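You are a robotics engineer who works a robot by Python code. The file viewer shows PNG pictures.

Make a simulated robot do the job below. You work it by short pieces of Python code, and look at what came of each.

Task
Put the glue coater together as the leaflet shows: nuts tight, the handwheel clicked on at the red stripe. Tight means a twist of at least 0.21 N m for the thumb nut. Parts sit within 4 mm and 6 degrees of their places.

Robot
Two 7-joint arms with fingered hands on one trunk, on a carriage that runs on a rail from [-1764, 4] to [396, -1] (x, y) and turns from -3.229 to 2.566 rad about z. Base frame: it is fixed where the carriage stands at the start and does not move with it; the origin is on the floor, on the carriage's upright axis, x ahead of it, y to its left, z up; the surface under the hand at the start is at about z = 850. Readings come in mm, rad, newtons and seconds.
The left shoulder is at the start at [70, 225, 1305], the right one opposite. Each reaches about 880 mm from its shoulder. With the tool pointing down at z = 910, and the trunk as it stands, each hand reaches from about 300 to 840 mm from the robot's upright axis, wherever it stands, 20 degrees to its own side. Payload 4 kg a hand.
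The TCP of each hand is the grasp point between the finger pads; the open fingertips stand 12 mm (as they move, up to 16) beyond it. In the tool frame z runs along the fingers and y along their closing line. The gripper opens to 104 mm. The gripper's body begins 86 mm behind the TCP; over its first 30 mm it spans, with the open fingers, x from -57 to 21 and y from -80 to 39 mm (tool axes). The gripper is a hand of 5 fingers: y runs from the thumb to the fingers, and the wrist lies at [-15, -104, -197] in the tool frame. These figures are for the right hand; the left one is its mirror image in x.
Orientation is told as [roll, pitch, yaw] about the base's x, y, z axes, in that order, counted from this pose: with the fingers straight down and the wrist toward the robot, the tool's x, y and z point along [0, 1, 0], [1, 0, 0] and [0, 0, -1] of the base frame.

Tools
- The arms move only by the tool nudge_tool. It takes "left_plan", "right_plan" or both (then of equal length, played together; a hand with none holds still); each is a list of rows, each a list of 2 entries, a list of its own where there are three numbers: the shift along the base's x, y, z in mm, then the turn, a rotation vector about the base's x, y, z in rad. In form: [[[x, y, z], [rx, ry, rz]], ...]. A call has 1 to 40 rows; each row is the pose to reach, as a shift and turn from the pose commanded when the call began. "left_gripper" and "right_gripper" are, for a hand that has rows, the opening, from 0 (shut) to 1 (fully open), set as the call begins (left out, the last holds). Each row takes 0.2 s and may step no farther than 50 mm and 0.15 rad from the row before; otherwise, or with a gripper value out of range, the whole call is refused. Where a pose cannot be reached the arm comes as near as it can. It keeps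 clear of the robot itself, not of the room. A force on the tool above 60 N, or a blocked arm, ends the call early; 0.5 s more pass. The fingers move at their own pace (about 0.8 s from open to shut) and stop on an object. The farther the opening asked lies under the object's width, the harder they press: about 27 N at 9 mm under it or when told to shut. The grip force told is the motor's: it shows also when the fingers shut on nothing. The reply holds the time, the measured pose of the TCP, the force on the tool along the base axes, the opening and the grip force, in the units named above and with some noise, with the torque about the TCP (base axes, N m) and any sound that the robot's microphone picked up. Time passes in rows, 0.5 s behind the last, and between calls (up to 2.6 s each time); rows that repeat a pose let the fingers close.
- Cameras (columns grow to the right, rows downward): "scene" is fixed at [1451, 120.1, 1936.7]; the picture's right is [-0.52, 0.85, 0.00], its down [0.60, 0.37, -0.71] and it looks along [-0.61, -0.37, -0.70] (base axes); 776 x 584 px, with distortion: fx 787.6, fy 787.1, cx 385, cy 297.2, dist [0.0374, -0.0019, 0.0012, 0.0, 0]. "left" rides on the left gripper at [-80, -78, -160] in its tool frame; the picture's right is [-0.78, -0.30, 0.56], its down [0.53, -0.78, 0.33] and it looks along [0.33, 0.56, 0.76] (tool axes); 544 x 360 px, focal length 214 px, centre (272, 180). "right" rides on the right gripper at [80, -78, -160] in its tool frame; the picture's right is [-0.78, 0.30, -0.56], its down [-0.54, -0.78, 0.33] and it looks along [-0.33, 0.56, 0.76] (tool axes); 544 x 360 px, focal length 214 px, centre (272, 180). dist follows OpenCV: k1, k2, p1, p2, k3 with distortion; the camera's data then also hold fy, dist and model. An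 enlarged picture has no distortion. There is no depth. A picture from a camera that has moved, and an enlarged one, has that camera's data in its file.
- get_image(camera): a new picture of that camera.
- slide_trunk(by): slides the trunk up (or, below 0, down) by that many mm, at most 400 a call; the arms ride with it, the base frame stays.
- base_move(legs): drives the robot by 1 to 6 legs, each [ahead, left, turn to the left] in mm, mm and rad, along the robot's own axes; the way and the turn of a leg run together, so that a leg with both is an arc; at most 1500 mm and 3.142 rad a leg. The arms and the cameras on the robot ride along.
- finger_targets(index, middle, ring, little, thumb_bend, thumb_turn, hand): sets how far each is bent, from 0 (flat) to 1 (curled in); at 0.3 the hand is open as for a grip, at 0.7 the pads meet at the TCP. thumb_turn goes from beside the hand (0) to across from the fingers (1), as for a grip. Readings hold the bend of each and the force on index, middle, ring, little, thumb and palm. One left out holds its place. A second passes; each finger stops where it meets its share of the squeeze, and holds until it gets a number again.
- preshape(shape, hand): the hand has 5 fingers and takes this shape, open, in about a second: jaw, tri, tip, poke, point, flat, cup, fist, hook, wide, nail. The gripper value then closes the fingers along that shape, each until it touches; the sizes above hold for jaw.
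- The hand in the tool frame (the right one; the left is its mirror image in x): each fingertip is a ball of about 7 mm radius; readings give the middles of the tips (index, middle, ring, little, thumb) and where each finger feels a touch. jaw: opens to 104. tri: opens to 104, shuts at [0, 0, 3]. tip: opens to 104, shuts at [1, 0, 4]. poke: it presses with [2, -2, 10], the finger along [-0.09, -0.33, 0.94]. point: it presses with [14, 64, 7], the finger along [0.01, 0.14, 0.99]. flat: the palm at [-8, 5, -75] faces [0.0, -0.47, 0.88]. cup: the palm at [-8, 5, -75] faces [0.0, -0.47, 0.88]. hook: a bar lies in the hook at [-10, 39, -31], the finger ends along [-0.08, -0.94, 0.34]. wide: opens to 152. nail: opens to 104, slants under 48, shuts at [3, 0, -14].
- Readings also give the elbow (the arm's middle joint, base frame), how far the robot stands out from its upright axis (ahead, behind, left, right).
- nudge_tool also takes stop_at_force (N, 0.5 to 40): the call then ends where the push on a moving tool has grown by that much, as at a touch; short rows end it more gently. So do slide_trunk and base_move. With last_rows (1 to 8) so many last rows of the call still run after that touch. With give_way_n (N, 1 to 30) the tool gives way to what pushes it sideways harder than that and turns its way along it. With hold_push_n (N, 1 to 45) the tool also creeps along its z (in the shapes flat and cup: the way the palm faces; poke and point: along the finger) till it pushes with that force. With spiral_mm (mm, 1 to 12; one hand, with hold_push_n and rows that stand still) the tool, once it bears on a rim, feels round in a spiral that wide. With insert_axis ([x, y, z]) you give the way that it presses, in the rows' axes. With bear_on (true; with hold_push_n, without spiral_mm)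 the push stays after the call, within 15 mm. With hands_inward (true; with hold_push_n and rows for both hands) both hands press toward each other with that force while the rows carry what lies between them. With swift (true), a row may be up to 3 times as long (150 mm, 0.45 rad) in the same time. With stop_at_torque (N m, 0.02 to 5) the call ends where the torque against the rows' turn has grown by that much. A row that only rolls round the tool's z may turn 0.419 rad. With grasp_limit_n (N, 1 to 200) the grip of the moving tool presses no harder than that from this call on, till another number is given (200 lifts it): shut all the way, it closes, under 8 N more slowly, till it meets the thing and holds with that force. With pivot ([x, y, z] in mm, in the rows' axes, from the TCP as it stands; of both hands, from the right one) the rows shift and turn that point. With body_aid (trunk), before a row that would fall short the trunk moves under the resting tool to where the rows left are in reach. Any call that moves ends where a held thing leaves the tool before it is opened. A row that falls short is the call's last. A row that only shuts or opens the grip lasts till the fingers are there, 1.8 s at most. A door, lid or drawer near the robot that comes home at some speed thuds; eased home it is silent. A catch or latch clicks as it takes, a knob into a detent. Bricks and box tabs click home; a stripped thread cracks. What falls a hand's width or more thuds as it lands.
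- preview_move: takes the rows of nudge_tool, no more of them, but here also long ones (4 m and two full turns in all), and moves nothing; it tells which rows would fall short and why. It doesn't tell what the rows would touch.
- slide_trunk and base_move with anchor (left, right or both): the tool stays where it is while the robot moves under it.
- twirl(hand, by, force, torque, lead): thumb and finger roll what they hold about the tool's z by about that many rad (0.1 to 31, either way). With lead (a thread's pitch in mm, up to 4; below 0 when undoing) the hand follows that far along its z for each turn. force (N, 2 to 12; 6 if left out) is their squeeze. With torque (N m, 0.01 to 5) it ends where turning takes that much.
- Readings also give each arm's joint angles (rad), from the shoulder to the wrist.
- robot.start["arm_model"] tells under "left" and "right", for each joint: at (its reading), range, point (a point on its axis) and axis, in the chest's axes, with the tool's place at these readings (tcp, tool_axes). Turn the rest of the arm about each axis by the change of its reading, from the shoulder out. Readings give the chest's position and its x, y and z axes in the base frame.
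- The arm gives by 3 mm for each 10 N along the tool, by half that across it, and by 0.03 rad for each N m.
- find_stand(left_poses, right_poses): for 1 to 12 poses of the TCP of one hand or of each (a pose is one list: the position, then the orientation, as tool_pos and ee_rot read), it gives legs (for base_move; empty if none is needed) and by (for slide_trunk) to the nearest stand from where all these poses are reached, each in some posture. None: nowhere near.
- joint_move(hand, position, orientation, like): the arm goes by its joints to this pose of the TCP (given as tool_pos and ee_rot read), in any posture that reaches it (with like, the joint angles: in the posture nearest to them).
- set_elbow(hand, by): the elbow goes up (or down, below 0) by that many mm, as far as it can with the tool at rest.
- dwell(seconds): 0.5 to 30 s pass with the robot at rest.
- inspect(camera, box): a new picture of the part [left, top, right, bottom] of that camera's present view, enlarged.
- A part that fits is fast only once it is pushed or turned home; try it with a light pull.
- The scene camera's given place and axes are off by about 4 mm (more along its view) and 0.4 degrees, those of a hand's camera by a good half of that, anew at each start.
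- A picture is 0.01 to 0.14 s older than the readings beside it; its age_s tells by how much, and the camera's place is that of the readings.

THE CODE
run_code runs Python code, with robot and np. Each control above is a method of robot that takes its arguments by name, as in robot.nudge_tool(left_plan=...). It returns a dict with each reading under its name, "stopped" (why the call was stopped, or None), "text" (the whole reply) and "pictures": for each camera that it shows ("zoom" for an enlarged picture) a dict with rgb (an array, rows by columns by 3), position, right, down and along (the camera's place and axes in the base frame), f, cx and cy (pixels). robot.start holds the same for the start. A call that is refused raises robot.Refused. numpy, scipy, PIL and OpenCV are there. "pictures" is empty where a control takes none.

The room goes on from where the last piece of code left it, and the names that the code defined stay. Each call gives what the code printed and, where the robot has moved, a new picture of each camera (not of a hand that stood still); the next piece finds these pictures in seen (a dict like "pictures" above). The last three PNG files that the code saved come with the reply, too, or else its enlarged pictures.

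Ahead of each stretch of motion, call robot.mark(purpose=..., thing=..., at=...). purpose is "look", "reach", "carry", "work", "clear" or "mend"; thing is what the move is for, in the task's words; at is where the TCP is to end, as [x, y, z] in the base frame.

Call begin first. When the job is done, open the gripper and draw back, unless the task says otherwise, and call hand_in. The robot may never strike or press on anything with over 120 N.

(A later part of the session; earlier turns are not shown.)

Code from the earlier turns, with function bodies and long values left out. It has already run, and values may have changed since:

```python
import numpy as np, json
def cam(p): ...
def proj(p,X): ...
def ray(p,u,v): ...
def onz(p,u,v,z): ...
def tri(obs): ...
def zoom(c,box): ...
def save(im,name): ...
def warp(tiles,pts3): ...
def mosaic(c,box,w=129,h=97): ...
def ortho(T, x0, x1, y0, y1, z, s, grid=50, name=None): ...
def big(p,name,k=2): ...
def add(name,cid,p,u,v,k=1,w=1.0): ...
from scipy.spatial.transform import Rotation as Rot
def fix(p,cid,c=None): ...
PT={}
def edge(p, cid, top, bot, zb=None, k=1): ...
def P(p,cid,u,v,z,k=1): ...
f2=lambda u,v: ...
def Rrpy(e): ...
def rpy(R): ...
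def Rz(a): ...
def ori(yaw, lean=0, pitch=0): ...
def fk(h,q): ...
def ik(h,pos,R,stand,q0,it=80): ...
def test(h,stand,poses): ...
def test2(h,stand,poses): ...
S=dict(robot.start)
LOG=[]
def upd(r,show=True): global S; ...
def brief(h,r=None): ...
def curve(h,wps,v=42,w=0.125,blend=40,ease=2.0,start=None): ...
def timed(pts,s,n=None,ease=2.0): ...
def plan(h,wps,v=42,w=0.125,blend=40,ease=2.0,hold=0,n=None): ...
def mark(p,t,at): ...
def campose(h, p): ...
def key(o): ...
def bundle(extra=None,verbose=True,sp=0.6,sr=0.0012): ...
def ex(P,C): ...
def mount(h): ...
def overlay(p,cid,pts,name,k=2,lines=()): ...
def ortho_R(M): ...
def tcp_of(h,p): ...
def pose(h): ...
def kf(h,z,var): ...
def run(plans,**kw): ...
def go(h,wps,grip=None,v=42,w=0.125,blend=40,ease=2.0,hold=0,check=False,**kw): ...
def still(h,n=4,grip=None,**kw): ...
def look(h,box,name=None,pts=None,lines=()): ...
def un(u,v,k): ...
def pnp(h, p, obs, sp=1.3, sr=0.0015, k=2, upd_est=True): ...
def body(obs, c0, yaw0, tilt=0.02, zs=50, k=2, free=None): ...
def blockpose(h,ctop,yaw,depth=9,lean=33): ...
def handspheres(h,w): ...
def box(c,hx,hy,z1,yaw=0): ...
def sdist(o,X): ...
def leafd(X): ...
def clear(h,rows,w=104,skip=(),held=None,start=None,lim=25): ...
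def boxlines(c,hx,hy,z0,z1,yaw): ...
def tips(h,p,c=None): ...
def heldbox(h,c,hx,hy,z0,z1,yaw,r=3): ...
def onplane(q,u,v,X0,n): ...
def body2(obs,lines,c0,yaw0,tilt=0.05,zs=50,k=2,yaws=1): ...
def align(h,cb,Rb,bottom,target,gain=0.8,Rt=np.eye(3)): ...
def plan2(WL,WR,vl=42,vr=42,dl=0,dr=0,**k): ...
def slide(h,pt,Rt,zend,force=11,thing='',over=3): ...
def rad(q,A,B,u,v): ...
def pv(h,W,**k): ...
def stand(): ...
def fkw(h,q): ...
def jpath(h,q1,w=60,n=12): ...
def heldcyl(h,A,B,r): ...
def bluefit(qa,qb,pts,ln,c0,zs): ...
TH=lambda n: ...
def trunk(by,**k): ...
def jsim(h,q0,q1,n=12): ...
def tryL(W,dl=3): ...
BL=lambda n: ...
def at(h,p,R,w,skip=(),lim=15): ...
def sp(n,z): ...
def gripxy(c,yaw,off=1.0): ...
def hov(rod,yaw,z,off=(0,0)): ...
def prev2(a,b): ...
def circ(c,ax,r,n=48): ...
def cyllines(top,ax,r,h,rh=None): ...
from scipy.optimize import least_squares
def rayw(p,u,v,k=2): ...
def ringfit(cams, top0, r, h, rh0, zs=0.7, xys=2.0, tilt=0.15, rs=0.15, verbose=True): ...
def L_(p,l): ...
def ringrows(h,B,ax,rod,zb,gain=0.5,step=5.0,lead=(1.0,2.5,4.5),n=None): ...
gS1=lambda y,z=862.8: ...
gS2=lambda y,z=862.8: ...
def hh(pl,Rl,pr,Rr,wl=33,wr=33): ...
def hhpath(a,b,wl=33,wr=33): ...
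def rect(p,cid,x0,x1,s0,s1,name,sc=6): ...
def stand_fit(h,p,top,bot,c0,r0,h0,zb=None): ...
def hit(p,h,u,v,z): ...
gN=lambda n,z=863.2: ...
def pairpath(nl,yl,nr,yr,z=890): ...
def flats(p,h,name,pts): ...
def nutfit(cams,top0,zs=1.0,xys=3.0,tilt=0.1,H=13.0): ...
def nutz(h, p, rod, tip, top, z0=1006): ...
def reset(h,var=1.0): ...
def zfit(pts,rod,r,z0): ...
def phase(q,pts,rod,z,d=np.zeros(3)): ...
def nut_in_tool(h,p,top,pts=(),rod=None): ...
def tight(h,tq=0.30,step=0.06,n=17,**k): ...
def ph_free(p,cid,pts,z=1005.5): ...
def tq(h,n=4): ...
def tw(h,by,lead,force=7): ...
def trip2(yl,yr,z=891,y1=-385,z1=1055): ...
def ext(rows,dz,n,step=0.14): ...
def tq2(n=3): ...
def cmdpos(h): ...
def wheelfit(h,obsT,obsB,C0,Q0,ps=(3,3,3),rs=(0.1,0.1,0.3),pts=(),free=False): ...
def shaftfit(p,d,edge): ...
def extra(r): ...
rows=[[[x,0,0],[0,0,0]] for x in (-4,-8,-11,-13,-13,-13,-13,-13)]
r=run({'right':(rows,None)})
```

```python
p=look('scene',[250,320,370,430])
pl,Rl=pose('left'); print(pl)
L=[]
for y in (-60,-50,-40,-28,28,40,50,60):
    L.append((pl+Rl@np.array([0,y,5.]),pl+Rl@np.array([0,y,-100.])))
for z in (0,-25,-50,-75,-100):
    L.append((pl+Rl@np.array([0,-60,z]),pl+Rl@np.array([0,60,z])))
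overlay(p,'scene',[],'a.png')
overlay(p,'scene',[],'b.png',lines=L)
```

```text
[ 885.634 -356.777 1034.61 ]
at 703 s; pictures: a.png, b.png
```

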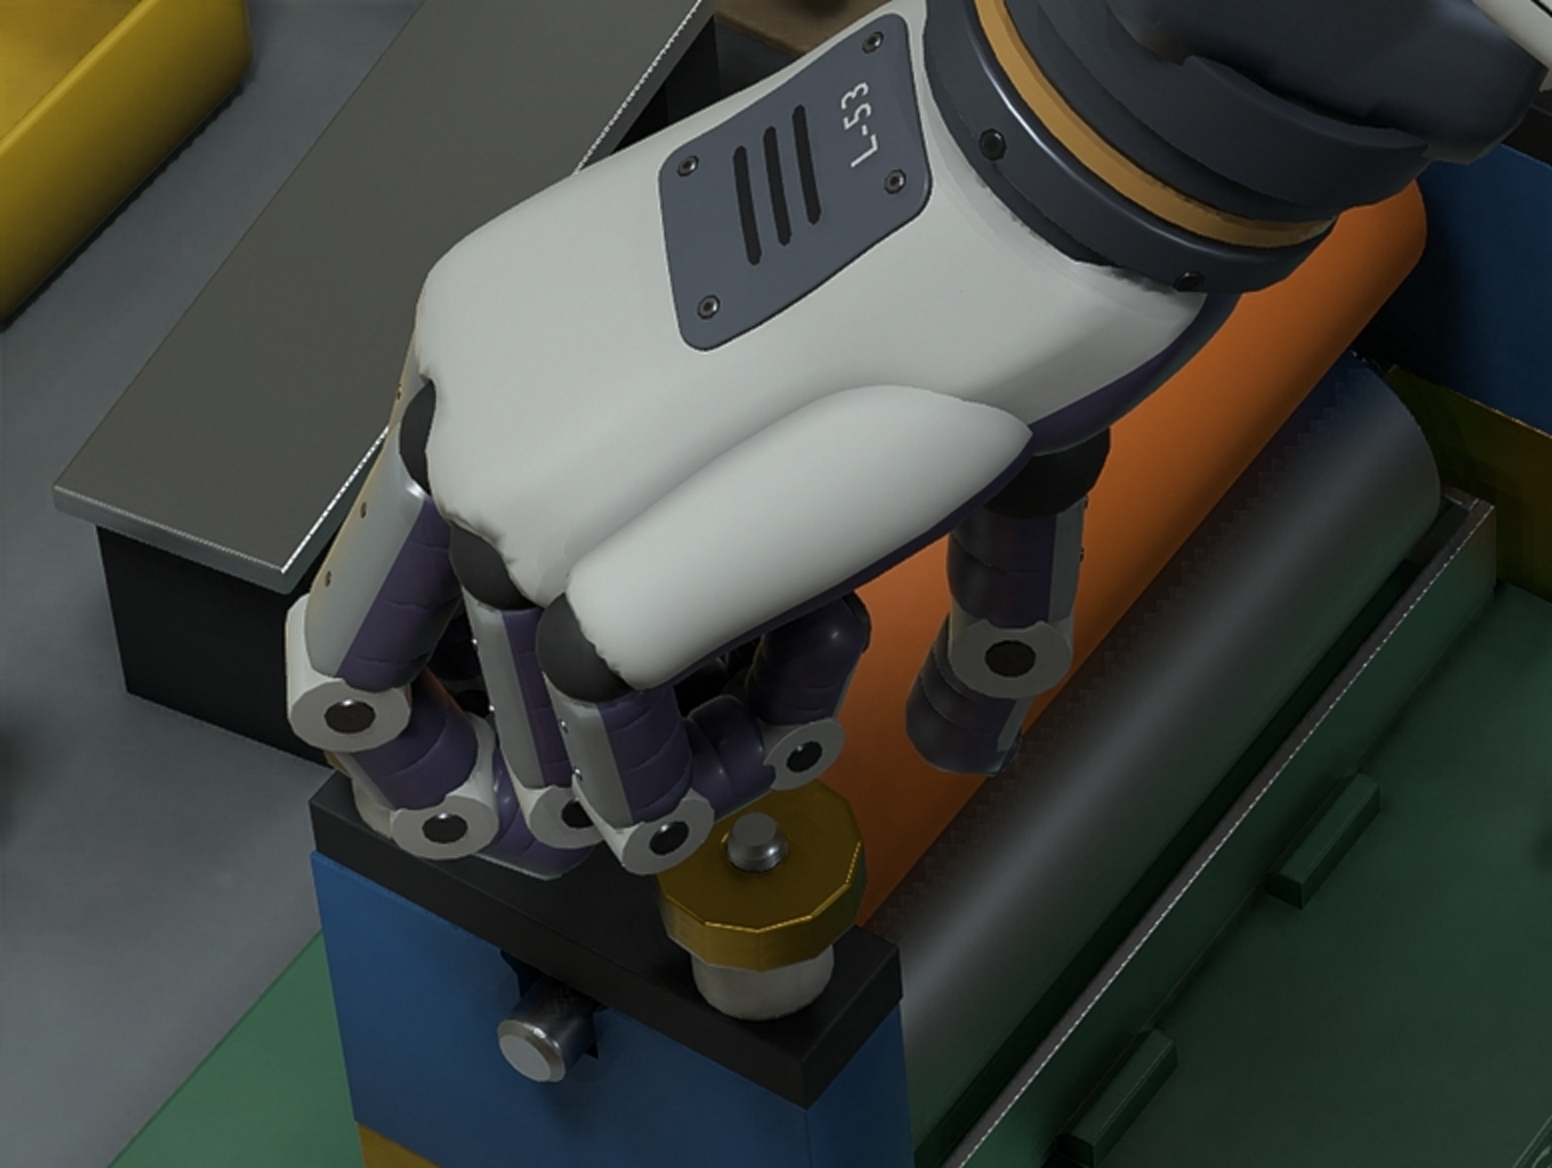

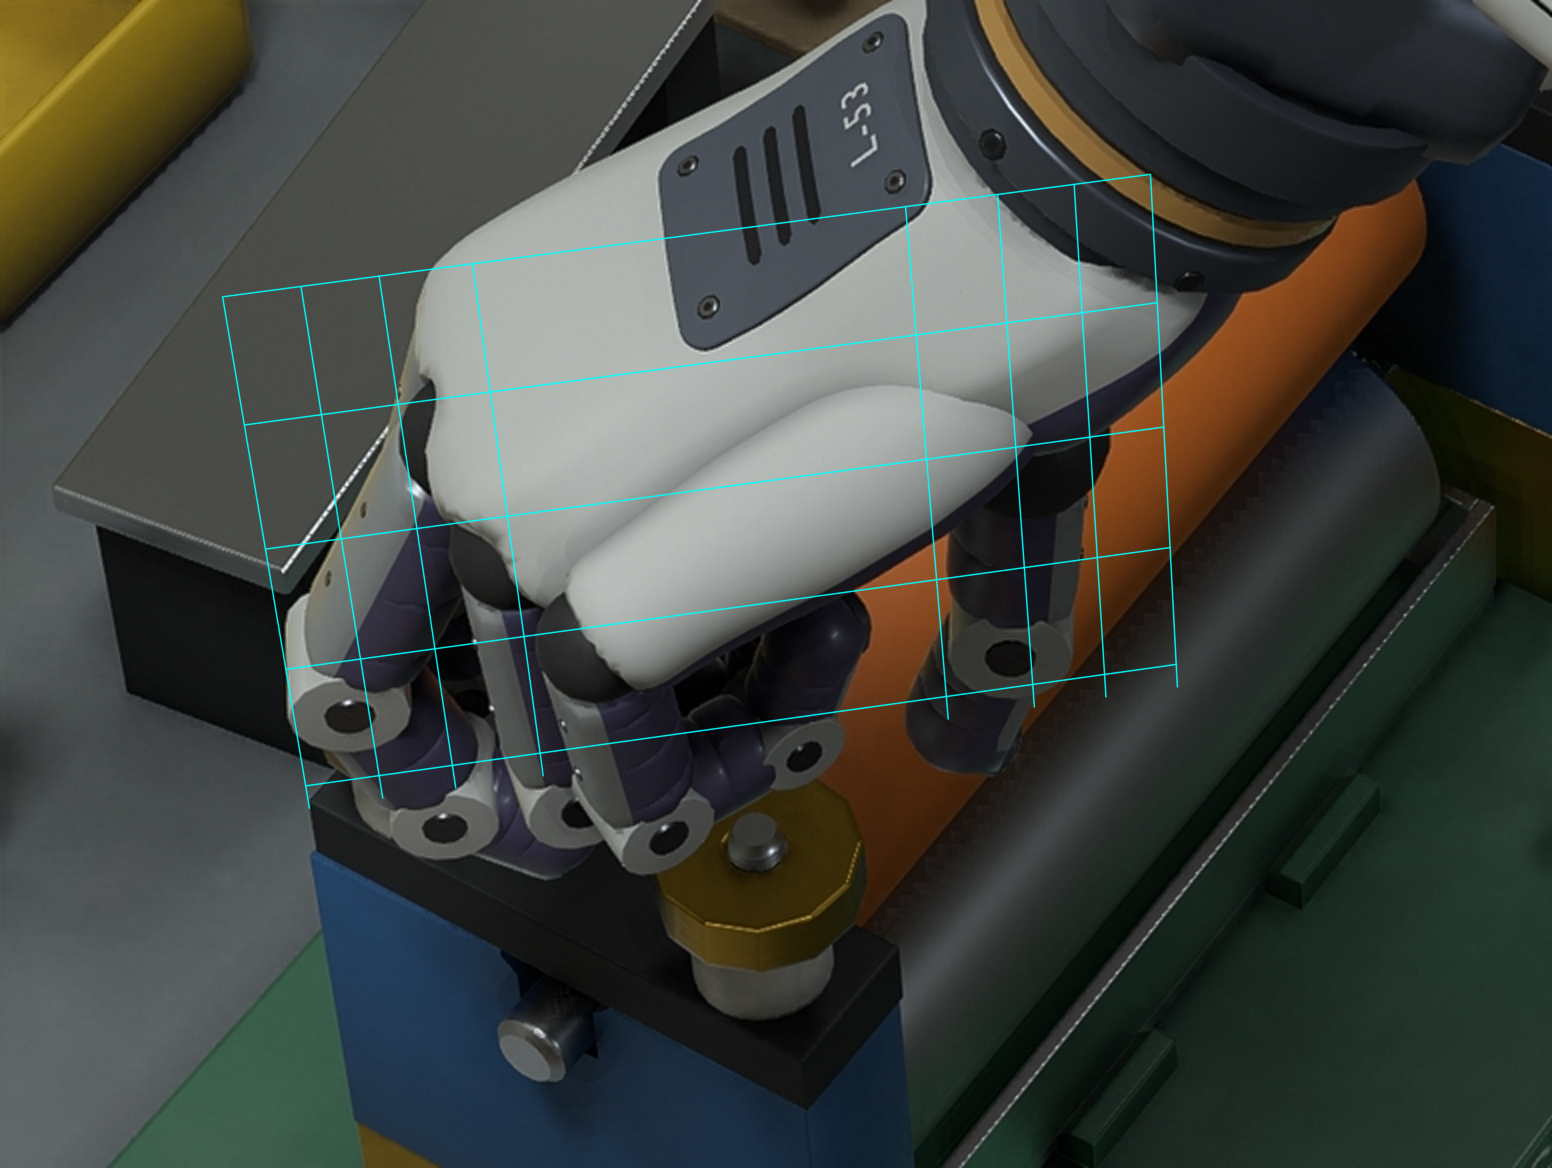

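```python
q=fix(p,'scene')
def ontool(u,v,x):
    d=Rl.T@ray(q,*un(u,v,2)); o=Rl.T@(q['position']-pl); t=(x-o[0])/d[0]; return o+t*d
for n,u,v,x in [('PIP',349,716,16),('PIPout',288,722,16),('DIP',444,828,15),('DIPout',390,835,15),('MCP',440,440,8),('thumbIP',1010,658,8),('thumbIPout',1072,650,8),('thumbMCP',1040,460,0),('thumbMCPout',1110,450,0),('tip',955,728,0)]:
    print(n,np.round(ontool(u,v,x),1))
# fingertip paths vs bend
seen_={}
for l in LOG:
    for h in ('left','right'):
        if h+'_bend' in l and l[h+'_shape'] in ('jaw','tri','tip'):
            b=l[h+'_bend']; t=np.array(l[h+'_fingertips']); 
            if h=='left': t=t*[-1,1,1]
            seen_.setdefault((l[h+'_shape'],round(b[0],2)),(b,t[0],t[1],t[4],l[h+'_width']))
for k in sorted(seen_): print(k,seen_[k])
```

```text
PIP [ 16.   51.9 -32.7]
PIPout [ 16.   59.9 -33.2]
DIP [15.  41.8 -5.3]
DIPout [15.  49.1 -5.5]
MCP [  8.   35.1 -75.9]
thumbIP [  8.  -36.6 -16. ]
thumbIPout [  8.  -45.1 -15.8]
thumbMCP [  0.  -43.2 -46.6]
thumbMCPout [ -0.  -52.7 -46.7]
tip [  0.  -28.9   7.2]
('jaw', 0.3) ([0.3, 0.3, 0.3, 0.3, 0.3, 0.97], array([ 6.5, 57.4,  3.5]), array([-10.9,  59.8,   4. ]), array([ -0.4, -58.3,   2.1]), 103.6)
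('tip', 0.3) ([0.3, 0.9, 0.95, 0.96, 0.34, 0.97], array([ 1.1, 58.5,  1. ]), array([ -8.9,  -3.2, -42.7]), array([ -0.2, -59.6,   2.4]), 99.0)
('tip', 0.31) ([0.31, 0.92, 0.95, 0.96, 0.34, 0.98], array([ 0.3, 57.2,  2.7]), array([ -8.7,  -3.4, -45.2]), array([  0.4, -58.7,   1.6]), 96.0)
('tip', 0.32) ([0.32, 0.92, 0.95, 0.96, 0.34, 0.97], array([ 0.5, 57.5,  1.9]), array([ -9.3,  -3.3, -45. ]), array([ -0. , -59. ,   1.9]), 92.1)
('tip', 0.43) ([0.43, 0.93, 0.95, 0.96, 0.43, 1.0], array([ 0.3, 40.7,  5.2]), array([ -8. ,  -4. , -47.2]), array([ -0.4, -41.9,   3. ]), 71.4)
('tip', 0.49) ([0.49, 0.93, 0.95, 0.96, 0.5, 1.0], array([-0.5, 33.9,  4.2]), array([ -9.2,  -4.4, -47.8]), array([  0. , -34.5,   2.5]), 53.3)
('tip', 0.51) ([0.51, 0.97, 0.99, 1.0, 0.53, 1.0], array([ 0. , 31.5,  4. ]), array([ -7.7,  -2.9, -54.1]), array([  0.2, -32.9,   3.6]), 46.8)
('tip', 0.52) ([0.52, 0.93, 0.95, 0.96, 0.55, 1.0], array([-0.1, 28.8,  4.2]), array([ -7.8,  -4. , -46.6]), array([  0.2, -30.7,   2.2]), 40.6)
('tip', 0.53) ([0.53, 0.93, 0.95, 0.96, 0.53, 1.0], array([ 0.4, 28.3,  4.5]), array([ -8.6,  -4.1, -46.9]), array([ -0.1, -29.8,   3.9]), 41.2)
('tip', 0.54) ([0.54, 1.0, 1.0, 1.0, 0.55, 1.0], array([-1.5, 26.8,  4.2]), array([ -7.7,  -2.2, -58.6]), array([  0.1, -29.8,   2. ]), 38.5)
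('tip', 0.57) ([0.57, 0.95, 0.98, 0.99, 0.58, 1.0], array([ 0.2, 22.3,  4.1]), array([ -9.3,  -2.5, -50.9]), array([  1.1, -23.1,   2.6]), 31.0)
('tip', 0.58) ([0.58, 0.95, 0.97, 0.99, 0.62, 1.0], array([ 6.8, 22.5,  4.5]), array([ -7.9,  -3.1, -50.7]), array([ -8.1, -22. ,   3.2]), 28.4)
('tip', 0.59) ([0.59, 0.96, 0.97, 0.98, 0.57, 1.0], array([ 4.7, 21.1,  4.5]), array([ -7.7,  -2.8, -51.3]), array([ -4.2, -24.9,   3.1]), 30.6)
('tip', 0.6) ([0.6, 1.0, 1.0, 1.0, 0.6, 1.0], array([ 0.1, 19.6,  3.7]), array([ -9.2,  -2.8, -57. ]), array([  0.2, -22.2,   2.9]), 25.0)
('tip', 0.61) ([0.61, 1.0, 1.0, 1.0, 0.61, 1.0], array([ 0.1, 19.6,  3.7]), array([ -7.7,  -3. , -58.3]), array([ -0.2, -20.3,   3.3]), 24.5)
('tip', 0.62) ([0.62, 1.0, 1.0, 1.0, 0.59, 1.0], array([-0.2, 16.6,  4.4]), array([ -9. ,  -2.3, -59. ]), array([ -0.2, -20.3,   3. ]), 22.4)
('tip', 0.66) ([0.66, 0.95, 0.97, 0.98, 0.67, 1.0], array([ 1.6, 11.1,  4. ]), array([ -9.4,  -4.1, -50.4]), array([ -0.4, -11.4,   3.3]), 7.6)
('tip', 0.69) ([0.69, 0.96, 0.97, 0.99, 0.72, 1.0], array([ 0.1, 10.2,  2.9]), array([ -8.6,  -4. , -51. ]), array([ 1.9, -1.4,  1.1]), 7.9)
('tip', 0.71) ([0.71, 1.0, 1.0, 1.0, 0.72, 0.99], array([1.9, 7.2, 1.4]), array([ -8.6,  -2.6, -58.8]), array([ 7.1,  3.9, -3.9]), 11.1)
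('tri', 0.3) ([0.3, 0.3, 0.95, 0.96, 0.3, 0.97], array([ 9.2, 57.9,  3. ]), array([-9.4, 59.5,  3.6]), array([  0.4, -59.9,   1.5]), 103.6)
('tri', 0.31) ([0.31, 0.3, 0.93, 0.93, 0.3, 0.97], array([ 7.5, 58.1,  3.3]), array([-9.2, 58.8,  4.5]), array([ -0.4, -58.3,   2.1]), 102.2)
('tri', 0.32) ([0.32, 0.3, 0.95, 0.96, 0.3, 0.97], array([ 8.2, 55. ,  3.9]), array([-8.8, 59. ,  4.2]), array([  0.5, -60.1,   0.9]), 102.9)
('tri', 0.33) ([0.33, 0.33, 0.95, 0.96, 0.33, 0.97], array([ 8.7, 55.3,  3.8]), array([-8.1, 55. ,  4.2]), array([ -0.8, -56. ,   3.1]), 95.7)
('tri', 0.34) ([0.34, 0.38, 0.96, 0.97, 0.35, 0.98], array([ 9.6, 53.1,  5.5]), array([-8.5, 49.4,  3.9]), array([  0.6, -49.5,   4. ]), 91.3)
('tri', 0.35) ([0.35, 0.38, 1.0, 1.0, 0.36, 0.99], array([ 8.7, 50.9,  4.7]), array([-9.6, 48.7,  3.8]), array([ -0.6, -48.3,   4.3]), 89.6)
('tri', 0.36) ([0.36, 0.38, 1.0, 1.0, 0.36, 0.99], array([ 8.5, 50. ,  4.8]), array([-9.3, 48.1,  4. ]), array([ -1.5, -47.4,   4.6]), 89.6)
('tri', 0.37) ([0.37, 0.37, 0.95, 0.96, 0.37, 0.98], array([ 9.2, 49.9,  3.6]), array([-9.1, 49.4,  4.1]), array([ -0. , -50.7,   2.9]), 85.1)
('tri', 0.38) ([0.38, 0.38, 0.96, 0.98, 0.4, 0.98], array([ 8.9, 49.1,  4. ]), array([-9. , 48.8,  4. ]), array([ -0. , -49.9,   2.9]), 80.9)
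('tri', 0.39) ([0.39, 0.39, 1.0, 1.0, 0.4, 0.99], array([ 7.5, 47. ,  4.7]), array([-10.3,  47.8,   3.9]), array([ -0.8, -48.5,   3.4]), 82.3)
('tri', 0.43) ([0.43, 0.43, 0.95, 0.96, 0.44, 0.99], array([ 8. , 41.8,  3.8]), array([-9.2, 42.3,  3.8]), array([ -0.6, -43. ,   3.1]), 68.5)
('tri', 0.46) ([0.46, 0.46, 0.96, 0.97, 0.46, 1.0], array([ 7.9, 38.3,  3.4]), array([-8.8, 37.7,  3.8]), array([  0.6, -37.9,   3. ]), 61.7)
('tri', 0.47) ([0.47, 0.48, 0.95, 0.96, 0.47, 1.0], array([ 9. , 36.8,  3.6]), array([-9.2, 35.2,  4.8]), array([  1.2, -37.5,   3.6]), 59.1)
('tri', 0.49) ([0.49, 0.49, 0.99, 1.0, 0.49, 1.0], array([ 8.9, 33.7,  4.6]), array([-8.3, 34.2,  3.7]), array([ -0.2, -36.5,   3.8]), 53.3)
('tri', 0.52) ([0.52, 0.52, 1.0, 1.0, 0.56, 1.0], array([ 8.4, 29.2,  3.4]), array([-9.1, 29.8,  2.8]), array([ -0.1, -26.4,   2.8]), 40.4)
('tri', 0.53) ([0.53, 0.54, 0.95, 0.96, 0.52, 1.0], array([ 9.1, 28. ,  4. ]), array([-9.5, 28.6,  3.9]), array([  0.4, -29. ,   2.7]), 42.9)
('tri', 0.54) ([0.54, 0.55, 1.0, 1.0, 0.55, 1.0], array([ 8.6, 25.8,  5. ]), array([-8.1, 26.6,  4.2]), array([  1.1, -30.9,   3.4]), 35.3)
('tri', 0.55) ([0.55, 0.55, 1.0, 1.0, 0.55, 1.0], array([ 8.2, 26.7,  3.4]), array([-9.1, 27.1,  4.1]), array([  0.2, -30.3,   2.9]), 36.6)
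('tri', 0.58) ([0.58, 0.57, 0.95, 0.96, 0.57, 1.0], array([ 8.7, 22.7,  3.9]), array([-9.7, 23.1,  4.4]), array([ -0.7, -23.8,   3.2]), 33.1)
('tri', 0.59) ([0.59, 0.58, 0.95, 0.97, 0.58, 1.0], array([ 9. , 22.2,  2.7]), array([-9. , 23.2,  3.1]), array([  0.6, -21. ,   1.3]), 32.6)
('tri', 0.6) ([0.6, 0.59, 0.95, 0.96, 0.58, 1.0], array([ 9.2, 20.8,  3.9]), array([-8.9, 21.1,  3.9]), array([ -0.4, -22.6,   2.8]), 29.3)
('tri', 0.61) ([0.61, 0.65, 1.0, 1.0, 0.62, 1.0], array([ 9.2, 19.3,  4.1]), array([-8.8, 15.7,  3.6]), array([ -0.2, -16.1,   2.1]), 18.2)
('tri', 0.62) ([0.62, 0.63, 1.0, 1.0, 0.62, 1.0], array([ 8.1, 18. ,  4.2]), array([-8.9, 16.4,  3.4]), array([ -0.1, -18.5,   3.2]), 21.7)
('tri', 0.63) ([0.63, 0.63, 1.0, 1.0, 0.61, 1.0], array([ 9.7, 16. ,  3.8]), array([-8.6, 17.6,  3.2]), array([  3. , -18.5,   2.8]), 19.4)
('tri', 0.64) ([0.64, 0.62, 1.0, 1.0, 0.62, 1.0], array([ 8.8, 15.3,  3.1]), array([-8.8, 18.1,  4. ]), array([  0.1, -18.3,   2.7]), 20.3)
('tri', 0.65) ([0.65, 0.68, 1.0, 1.0, 0.64, 1.0], array([ 8.9, 12.9,  4.1]), array([-8.7, 10.3,  3.5]), array([ -0.6, -13.7,   2.2]), 12.6)
('tri', 0.66) ([0.66, 0.69, 1.0, 1.0, 0.66, 1.0], array([8.5, 9.5, 5.1]), array([-8.5,  9.2,  2.6]), array([ -0.6, -14.6,   3.4]), 6.4)
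('tri', 0.67) ([0.67, 0.69, 1.0, 1.0, 0.65, 1.0], array([8.3, 9. , 5.1]), array([-8.5,  9.2,  2.6]), array([  0. , -12.6,   2.6]), 8.0)
('tri', 0.68) ([0.68, 0.65, 1.0, 1.0, 0.66, 1.0], array([8.7, 9.1, 4.5]), array([-8.6, 12.6,  4. ]), array([  1.4, -14.5,   2.9]), 9.1)
('tri', 0.69) ([0.69, 0.67, 1.0, 1.0, 0.65, 1.0], array([7.9, 9.1, 3.5]), array([-9.7, 12.3,  3.2]), array([  0.5, -15.3,   3.1]), 9.7)
('tri', 0.71) ([0.71, 0.68, 1.0, 1.0, 0.65, 1.0], array([7.9, 5.2, 2.5]), array([-10.1,  10.6,   2.9]), array([ -0.9, -13.5,   2.4]), 10.2)
at 703 s; pictures: none, as the robot has not moved
```

```python
p=look('right',[250,130,370,290],'a.png')
ps=look('scene',[150,355,250,465],'b.png')
print(S['right_fingertips'],S['right_bend'])
```

```text
[[0.7, 26.8, 4.1], [-7.7, -2.2, -58.6], [-24.9, -3.9, -66.6], [-37.0, -4.8, -71.9], [0.9, -29.7, 3.2]] [0.54, 1.0, 1.0, 1.0, 0.55, 1.0]
at 703 s; pictures: a.png, b.png
```

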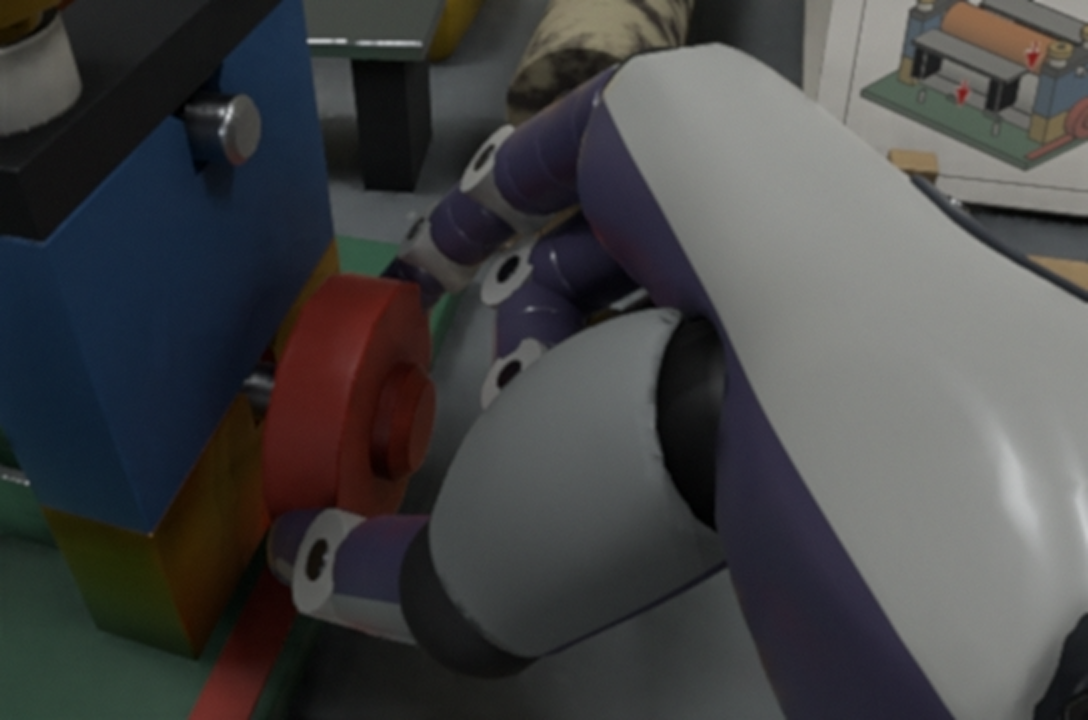

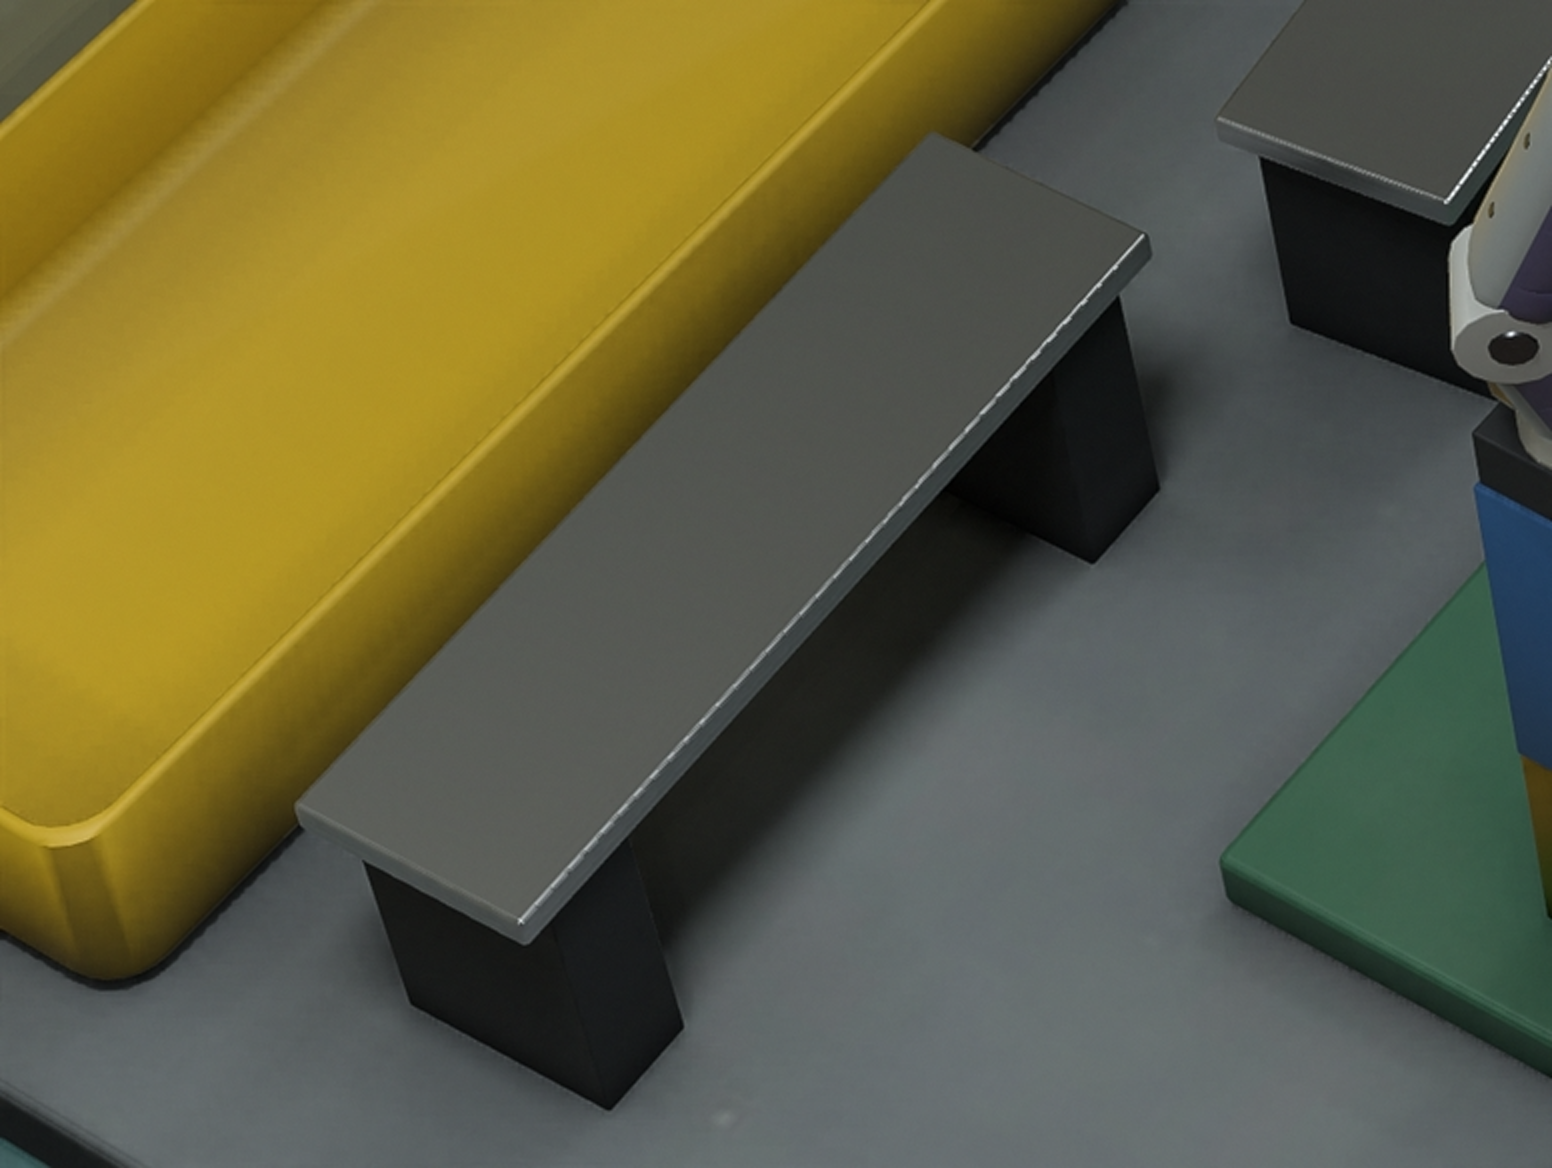

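```python
pr,Rr=pose('right'); q=fix(p,'right'); t_,R_=tcp_of('right',p)
def ontool2(u,v,x):
    d=R_.T@ray(q,*un(u,v,2)); o=R_.T@(q['position']-t_); t=(x-o[0])/d[0]; return o+t*d
for n,u,v,x in [('PIP',485,156,13),('DIP',415,229,9.5),('midPIP',508,268,-1),('midDIP',510,373,-1),('thumbIP',318,560,8)]:
    print(n,np.round(ontool2(u,v,x),1), np.round(ontool2(u,v,x+2),1))
qs=fix(ps,'scene')
def tabfit(x):
    cx,cy,yaw,L,W,H,t,xo,xi,y0,y1,xo2,xi2=x; R=Rz(yaw); c=np.array([cx,cy,851.0])
    M=[((L,-W,H),295,803),((-L,-W,H),932,131),((-L,W,H),1146,231),((L,W,H),520,925),((L,W,H-t),526,946),((-L,W,H-t),1152,253),
       ((xo,y0,0),410,1003),((xo,y1,0),610,1110),((xi,y1,0),684,1027),((-xi2,y1,0),1093,564),((-xo2,y1,0),1160,489)]
    r=np.concatenate([proj(qs,c+R@np.array(m))-un(u,v,2) for m,u,v in M])
    return np.r_[r,(xo-xo2)*3,(xi-xi2)*3]
s=least_squares(tabfit,[925,-560,0.03,75,21,58,5,69,51,-20,20,69,51]); print(np.round(s.x,2),np.round(s.fun,1))
```

```text
PIP [ 13.   36.2 -38.9] [ 15.   32.8 -42.4]
DIP [  9.5  31.6 -14.2] [ 11.5  28.5 -18.2]
midPIP [ -1.   20.5 -35.1] [  1.   18.1 -38.1]
midDIP [ -1.   -4.4 -43.9] [  1.   -6.2 -46.7]
thumbIP [  8.  -38.2 -18. ] [ 10.  -39.3 -21.8]
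[ 925.76 -559.35    0.03   75.75   21.5    58.78    5.47   68.7    51.25  -20.14   19.51   68.75   51.21] [-0.1  1.1 -0.2 -0.5  0.7  0.4 -0.4 -0.9  0.  -0.6  0.   0.5 -0.1  0.2  0.3  0.2  0.1 -0.1  0.  -0.2 -0.4 -0.2 -0.1  0.1]
at 703 s; pictures: none, as the robot has not moved
```

```python
Rx=lambda a:Rot.from_rotvec([np.radians(a),0,0]).as_matrix()
T2c=np.array([s.x[0],s.x[1],851+58.8-2.8]); T2y=np.degrees(s.x[2]); print(T2c,T2y)
Rg2=Rz(np.radians(T2y))@Rx(-5)@ori(-90); goff=np.array([0,18.5,3.6])
pg2=T2c-Rg2@goff; print(pg2)
WL=[(np.array([895,-420,1052.]),ori(-62),40),(np.array([921,-520,1035.]),Rz(np.radians(8))@Rg2,40),(pg2+[0,0,45],Rg2)]
a=pv('left',WL); clear('left',a,104)
pr,Rr=pose('right')
WR=[(pr+[-28,3,18],Rr,20),(pr+[-55,25,45],Rr)]
b=pv('right',WR); clear('right',b,75)
Rn=Rx(-5)@ori(-90); pn=np.array([779.6,-321.5,862.5+56])-Rn@goff
for W in ([(pg2+[0,0,45],Rg2),(pg2,Rg2)],[(pg2,Rg2),(pg2+[-20,10,170],Rn),(pn+[0,15,160],Rn),(pn+[0,15,30],Rn),(pn,Rn)]):
    rows=plan('left',WL[:2]+W,v=150,w=0.4); print(len(rows),robot.preview_move(left_plan=rows)['text'].split('\n')[0])
```

```text
[ 925.757 -559.352  907.   ] 1.8474287905292122
[ 925.153 -540.618  908.974]
9 every row is in reach
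clearance {'R4': (16.6, 'row4.8', (0, -59, 3)), 'NR4': (16.1, 'row5.4', (0, -59, 3))}
4 every row is in reach
clearance {'R1': (23.7, 'row0.0', (0, -44, 3)), 'R2': (19.0, 'row0.0', (7, 44, 4)), 'base': (14.4, 'row0.0', (0, -44, 3)), 'cradle+': (23.3, 'row1.2', (-42, 12, -50)), 'Gnear': (8.4, 'row0.0', (7, 44, 4)), 'NR2': (8.0, 'row0.0', (7, 44, 4)), 'NR1': (12.8, 'row0.0', (0, -44, 3))}
5 every row is in reach
8 every row is in reach
at 703 s; pictures: scene
```

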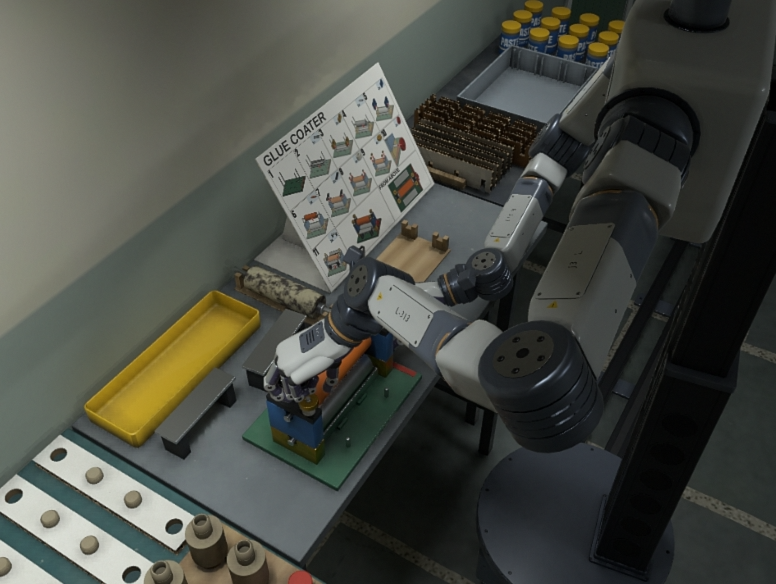

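```python
mark('clear','handwheel',[642,-387,900.5])
r=run({'right':([[[3,0,0],[0,0,0]],[[6,0,0],[0,0,0]]],None)})
r=still('right',2,0.66); extra(r)
pr,Rr=pose('right')
WR=[(pr+[-28,3,18],Rr,20),(pr+[-58,28,48],Rr)]
a,b=plan2(WL,WR,vl=42,vr=28)
mark('reach','grey table',pg2+[0,0,45])
r=run({'left':(a,None),'right':(b,None)}); extra(r)
```

```text
t=703.7 right pos [ 641.3 -386.2  899.3] rpy° [ 45.6 -15.  -89.7] F [-4.4, 0.3, 1.2] T [0.03, 0.0, -0.04] w 38.2 grip 20.1 ff [19.5, 0.1, 0.0, 0.1, 19.8, 0.0] stopped: None
   >> ["right joints allow a turn about the tool's z of: [1.222, -3.142]"]
   est [ 642.9 -386.7  899.8]
t=706.0 right pos [ 640.2 -386.2  899.2] rpy° [ 45.6 -15.  -89.6] F [-0.9, -0.4, 0.7] T [0.02, -0.01, -0.01] w 71.0 grip 0.0 ff [0.1, 0.0, 0.1, 0.1, 0.0, 0.0] stopped: None
   >> ["right joints allow a turn about the tool's z of: [1.222, -3.142]"]
   est [ 642.9 -386.7  899.8]
['time: 706.0', "right joints allow a turn about the tool's z of: [1.222, -3.142]"]
t=708.3 left pos [ 925.2 -539.1  952.3] rpy° [  0.   -5.2 -88.2] F [-0.3, -0.7, -0.7] T [0.01, -0.01, 0.01] w 42.3 grip 0.0 ff [0.1, 0.1, 0.0, 0.0, 0.1, 0.0] stopped: None
   >> ["left joints allow a turn about the tool's z of: [0.0, -2.618]", "right joints allow a turn about the tool's z of: [1.745, -3.316]"]
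   est [ 925.2 -539.7  953. ]
t=708.3 right pos [ 583.7 -356.2  947.8] rpy° [ 45.6 -15.1 -89.6] F [-0.5, -0.4, 0.1] T [0.0, -0.01, 0.01] w 71.0 grip 0.0 ff [0.1, 0.1, 0.0, 0.0, 0.0, 0.0] stopped: None
   >> ["left joints allow a turn about the tool's z of: [0.0, -2.618]", "right joints allow a turn about the tool's z of: [1.745, -3.316]"]
   est [ 584.3 -357.4  947.8]
['time: 708.3', "left joints allow a turn about the tool's z of: [0.0, -2.618]", "right joints allow a turn about the tool's z of: [1.745, -3.316]"]
at 708 s; pictures: scene, right, left
```

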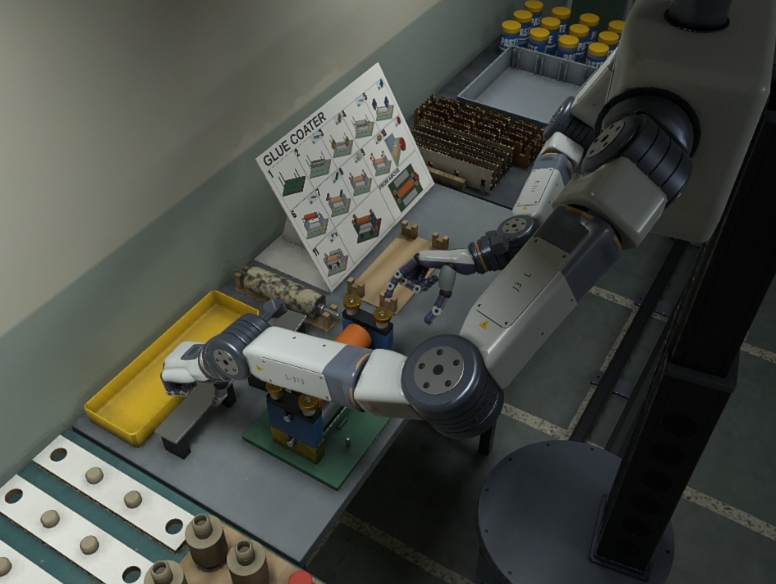

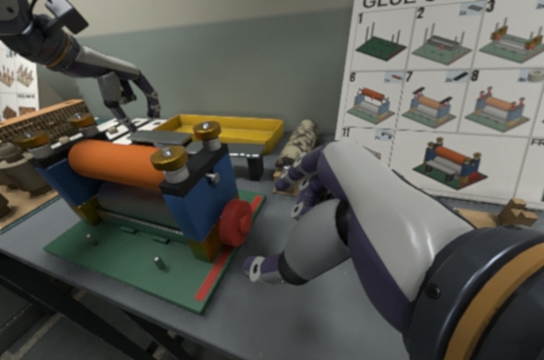

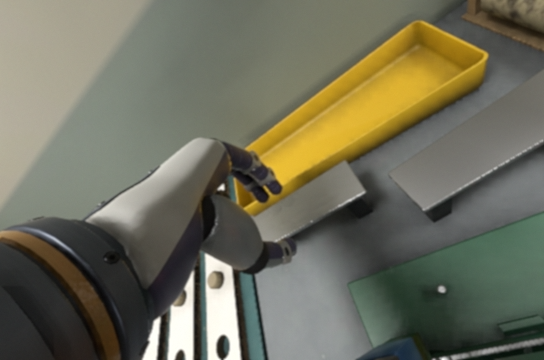

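```python
r=upd(robot.preshape(shape='tip',hand='left'))
r=upd(robot.finger_targets(thumb_bend=0.63,index=0.32,hand='left')); print(r['text'])
p=look('left',[240,130,460,310],'a.png')
pR=look('right',[60,90,280,250],'b.png')
```

```text
time: 710.2
left_tool_pos: [925.0, -539.0, 952.2]
left_ee_rot: [0.0, -0.091, -1.539]
left_wrist_force: [0.6, 0.4, 0.3]
left_mean force: [-0.21, -0.05, 0.22]
left_torque: [-0.04, -0.01, -0.01]
left_width: 59.5
left_gripper_force: 0.1
left_shape: fingers
left_bend: [0.33, 0.93, 0.95, 0.96, 0.47, 0.99]
left_finger forces: [0.0, 0.0, 0.1, 0.0, 0.1, 0.0]
left_fingertips: [[-5.7, 56.1, 3.0], [9.1, -4.3, -47.4], [25.1, -6.9, -54.8], [36.0, -9.1, -61.7], [-5.6, -18.0, 3.0]]
left_joint angles: [0.63, 1.002, -0.894, 1.295, 1.105, -0.557, 0.093]
left_elbow: [924.9, -113.4, 1234.6]
right_tool_pos: [583.7, -356.3, 947.7]
right_ee_rot: [0.796, -0.262, -1.564]
right_wrist_force: [-1.7, 0.7, 0.0]
right_mean force: [0.07, 0.05, 0.23]
right_torque: [-0.01, 0.0, -0.01]
right_width: 71.0
right_gripper_force: 0.0
right_shape: tip
right_bend: [0.43, 0.93, 0.95, 0.96, 0.42, 1.0]
right_finger forces: [0.0, 0.0, 0.0, 0.0, 0.0, 0.0]
right_fingertips: [[0.7, 41.4, 4.5], [-8.1, -2.4, -47.3], [-24.9, -7.1, -54.8], [-35.9, -8.7, -61.3], [0.7, -42.7, 2.5]]
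right_joint angles: [0.436, 0.337, -1.578, 1.815, -0.728, -1.04, 2.278]
right_elbow: [116.1, -257.7, 1091.2]
trunk travel left (down, up): [-881.0, 59.0]
robot x, y, heading: [396.5, -2.4, -1.404]
stands out: [684.0, 522.0, 576.0, 2367.0]
chest position: [395.1, -2.2, 1386.9]
chest axes: [[0.1646, -0.9864, 0.0], [0.9864, 0.1646, 0.0], [0.0, 0.0, 1.0]]
at 710 s; pictures: scene, left, a.png, b.png
```

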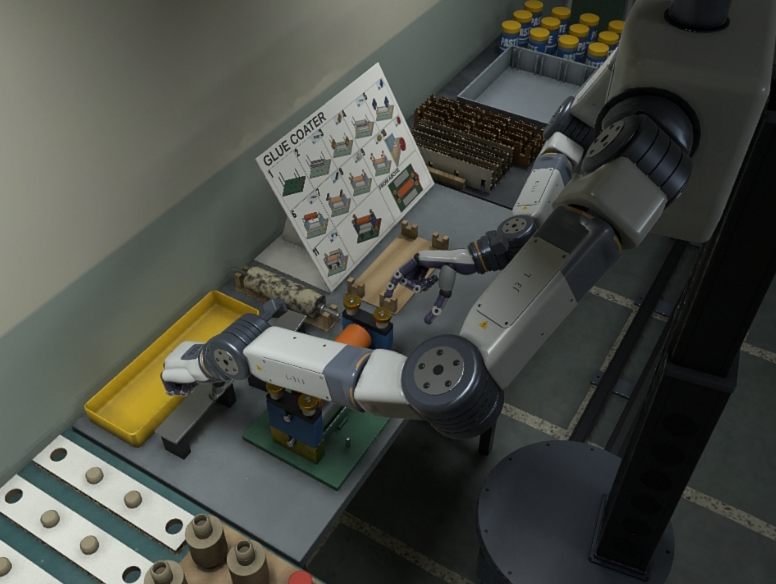

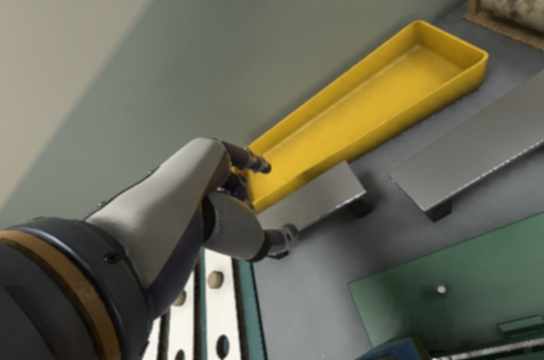

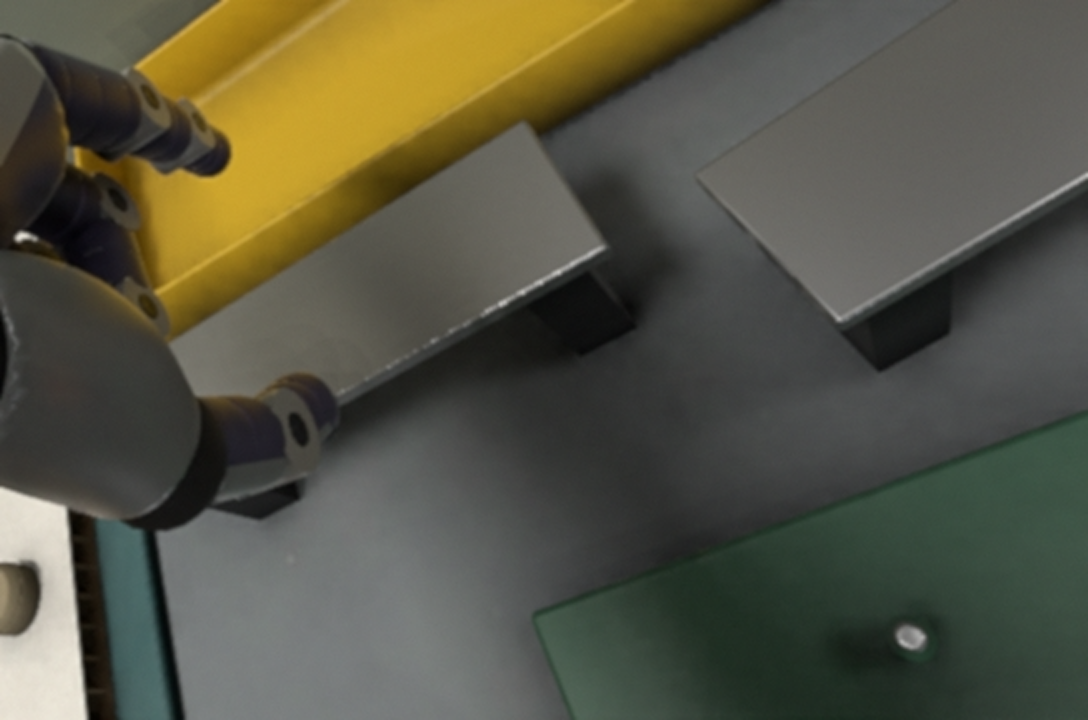

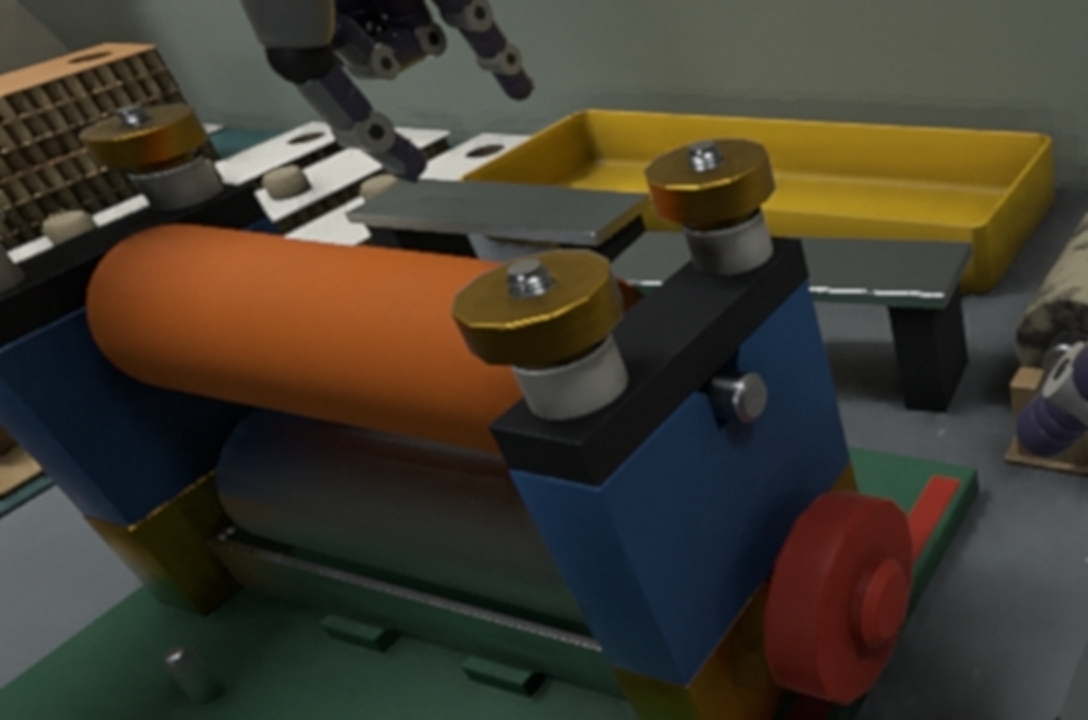

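```python
print({k:np.round(v,1) for k,v in PT.items() if k[0] in 'BbD'})
q=fix(p,'left'); print(tcp_of('left',p)[0], pose('left')[0])
Lh,Wh,Ht,tt=75.9,21.5,58.8,5.6
def M(x,y,z): return (x,y,z-(Ht-tt/2))   # z from the feet; origin = middle of the plate
obs=[(q,M(-Lh,-Wh,Ht),526,120),(q,M(-Lh,Wh,Ht),607,247),(q,M(-69,20,0),636,326),(q,M(-51,20,0),581,354),(q,M(51,20,0),302,497),(q,M(69,20,0),262,519)]
ln=[(q,M(-Lh,-Wh,Ht),M(Lh,-Wh,Ht),172,339),(q,M(-Lh,Wh,Ht),M(Lh,Wh,Ht),345,393)]
cb,Rb=body2(obs,ln,T2c,T2y,tilt=0.002,zs=5)
print(onz(q,*un(910,637,2),881.4) if False else P(p,'left',910,637,881.4), P(p,'left',533,614,862.5))
def tablelines(c,R):
    L=[]
    for z in (Ht,Ht-tt): L.append([c+R@np.array(M(a*Lh,b*Wh,z)) for a,b in ((1,1),(1,-1),(-1,-1),(-1,1),(1,1))])
    for sx in (1,-1):
        L.append([c+R@np.array(M(sx*60+a*9,b*20,0)) for a,b in ((1,1),(1,-1),(-1,-1),(-1,1),(1,1))])
    return L
overlay(p,'left',[PT['D4t']],'a.png',lines=tablelines(cb,Rb))
```

```text
{'B1a': array([ 446.9, -304.8,  914.3]), 'B1b': array([ 446.8, -365.1,  914.4]), 'B2a': array([ 392.8, -304.7,  914.4]), 'B2b': array([ 392.8, -365. ,  914.4]), 'D1t': array([ 719.8, -321.4,  881.5]), 'D2t': array([ 719.6, -452.8,  881.4]), 'D3t': array([ 839.6, -321.6,  881.3]), 'D4t': array([ 839.1, -452.9,  881.4])}
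[ 924.519 -539.96   952.64 ] [ 925.181 -539.715  952.978]
body [ 924.6 -561.6  905. ] tilt° [-0.36 -0.02] yaw° 1.62 sd [0.1 0.2 0.3] [0.1 0.1 0.1] res [-0.1 -0.1  0.1 -0.3  0.5  0.3 -0.1  0.6  0.3  0.  -0.4 -0.2  0.7 -0.9 -0.6 -0.  -0.1]
[ 794.192 -372.575  881.4  ] [ 867.738 -374.251  862.5  ]
at 710 s; pictures: a.png
```

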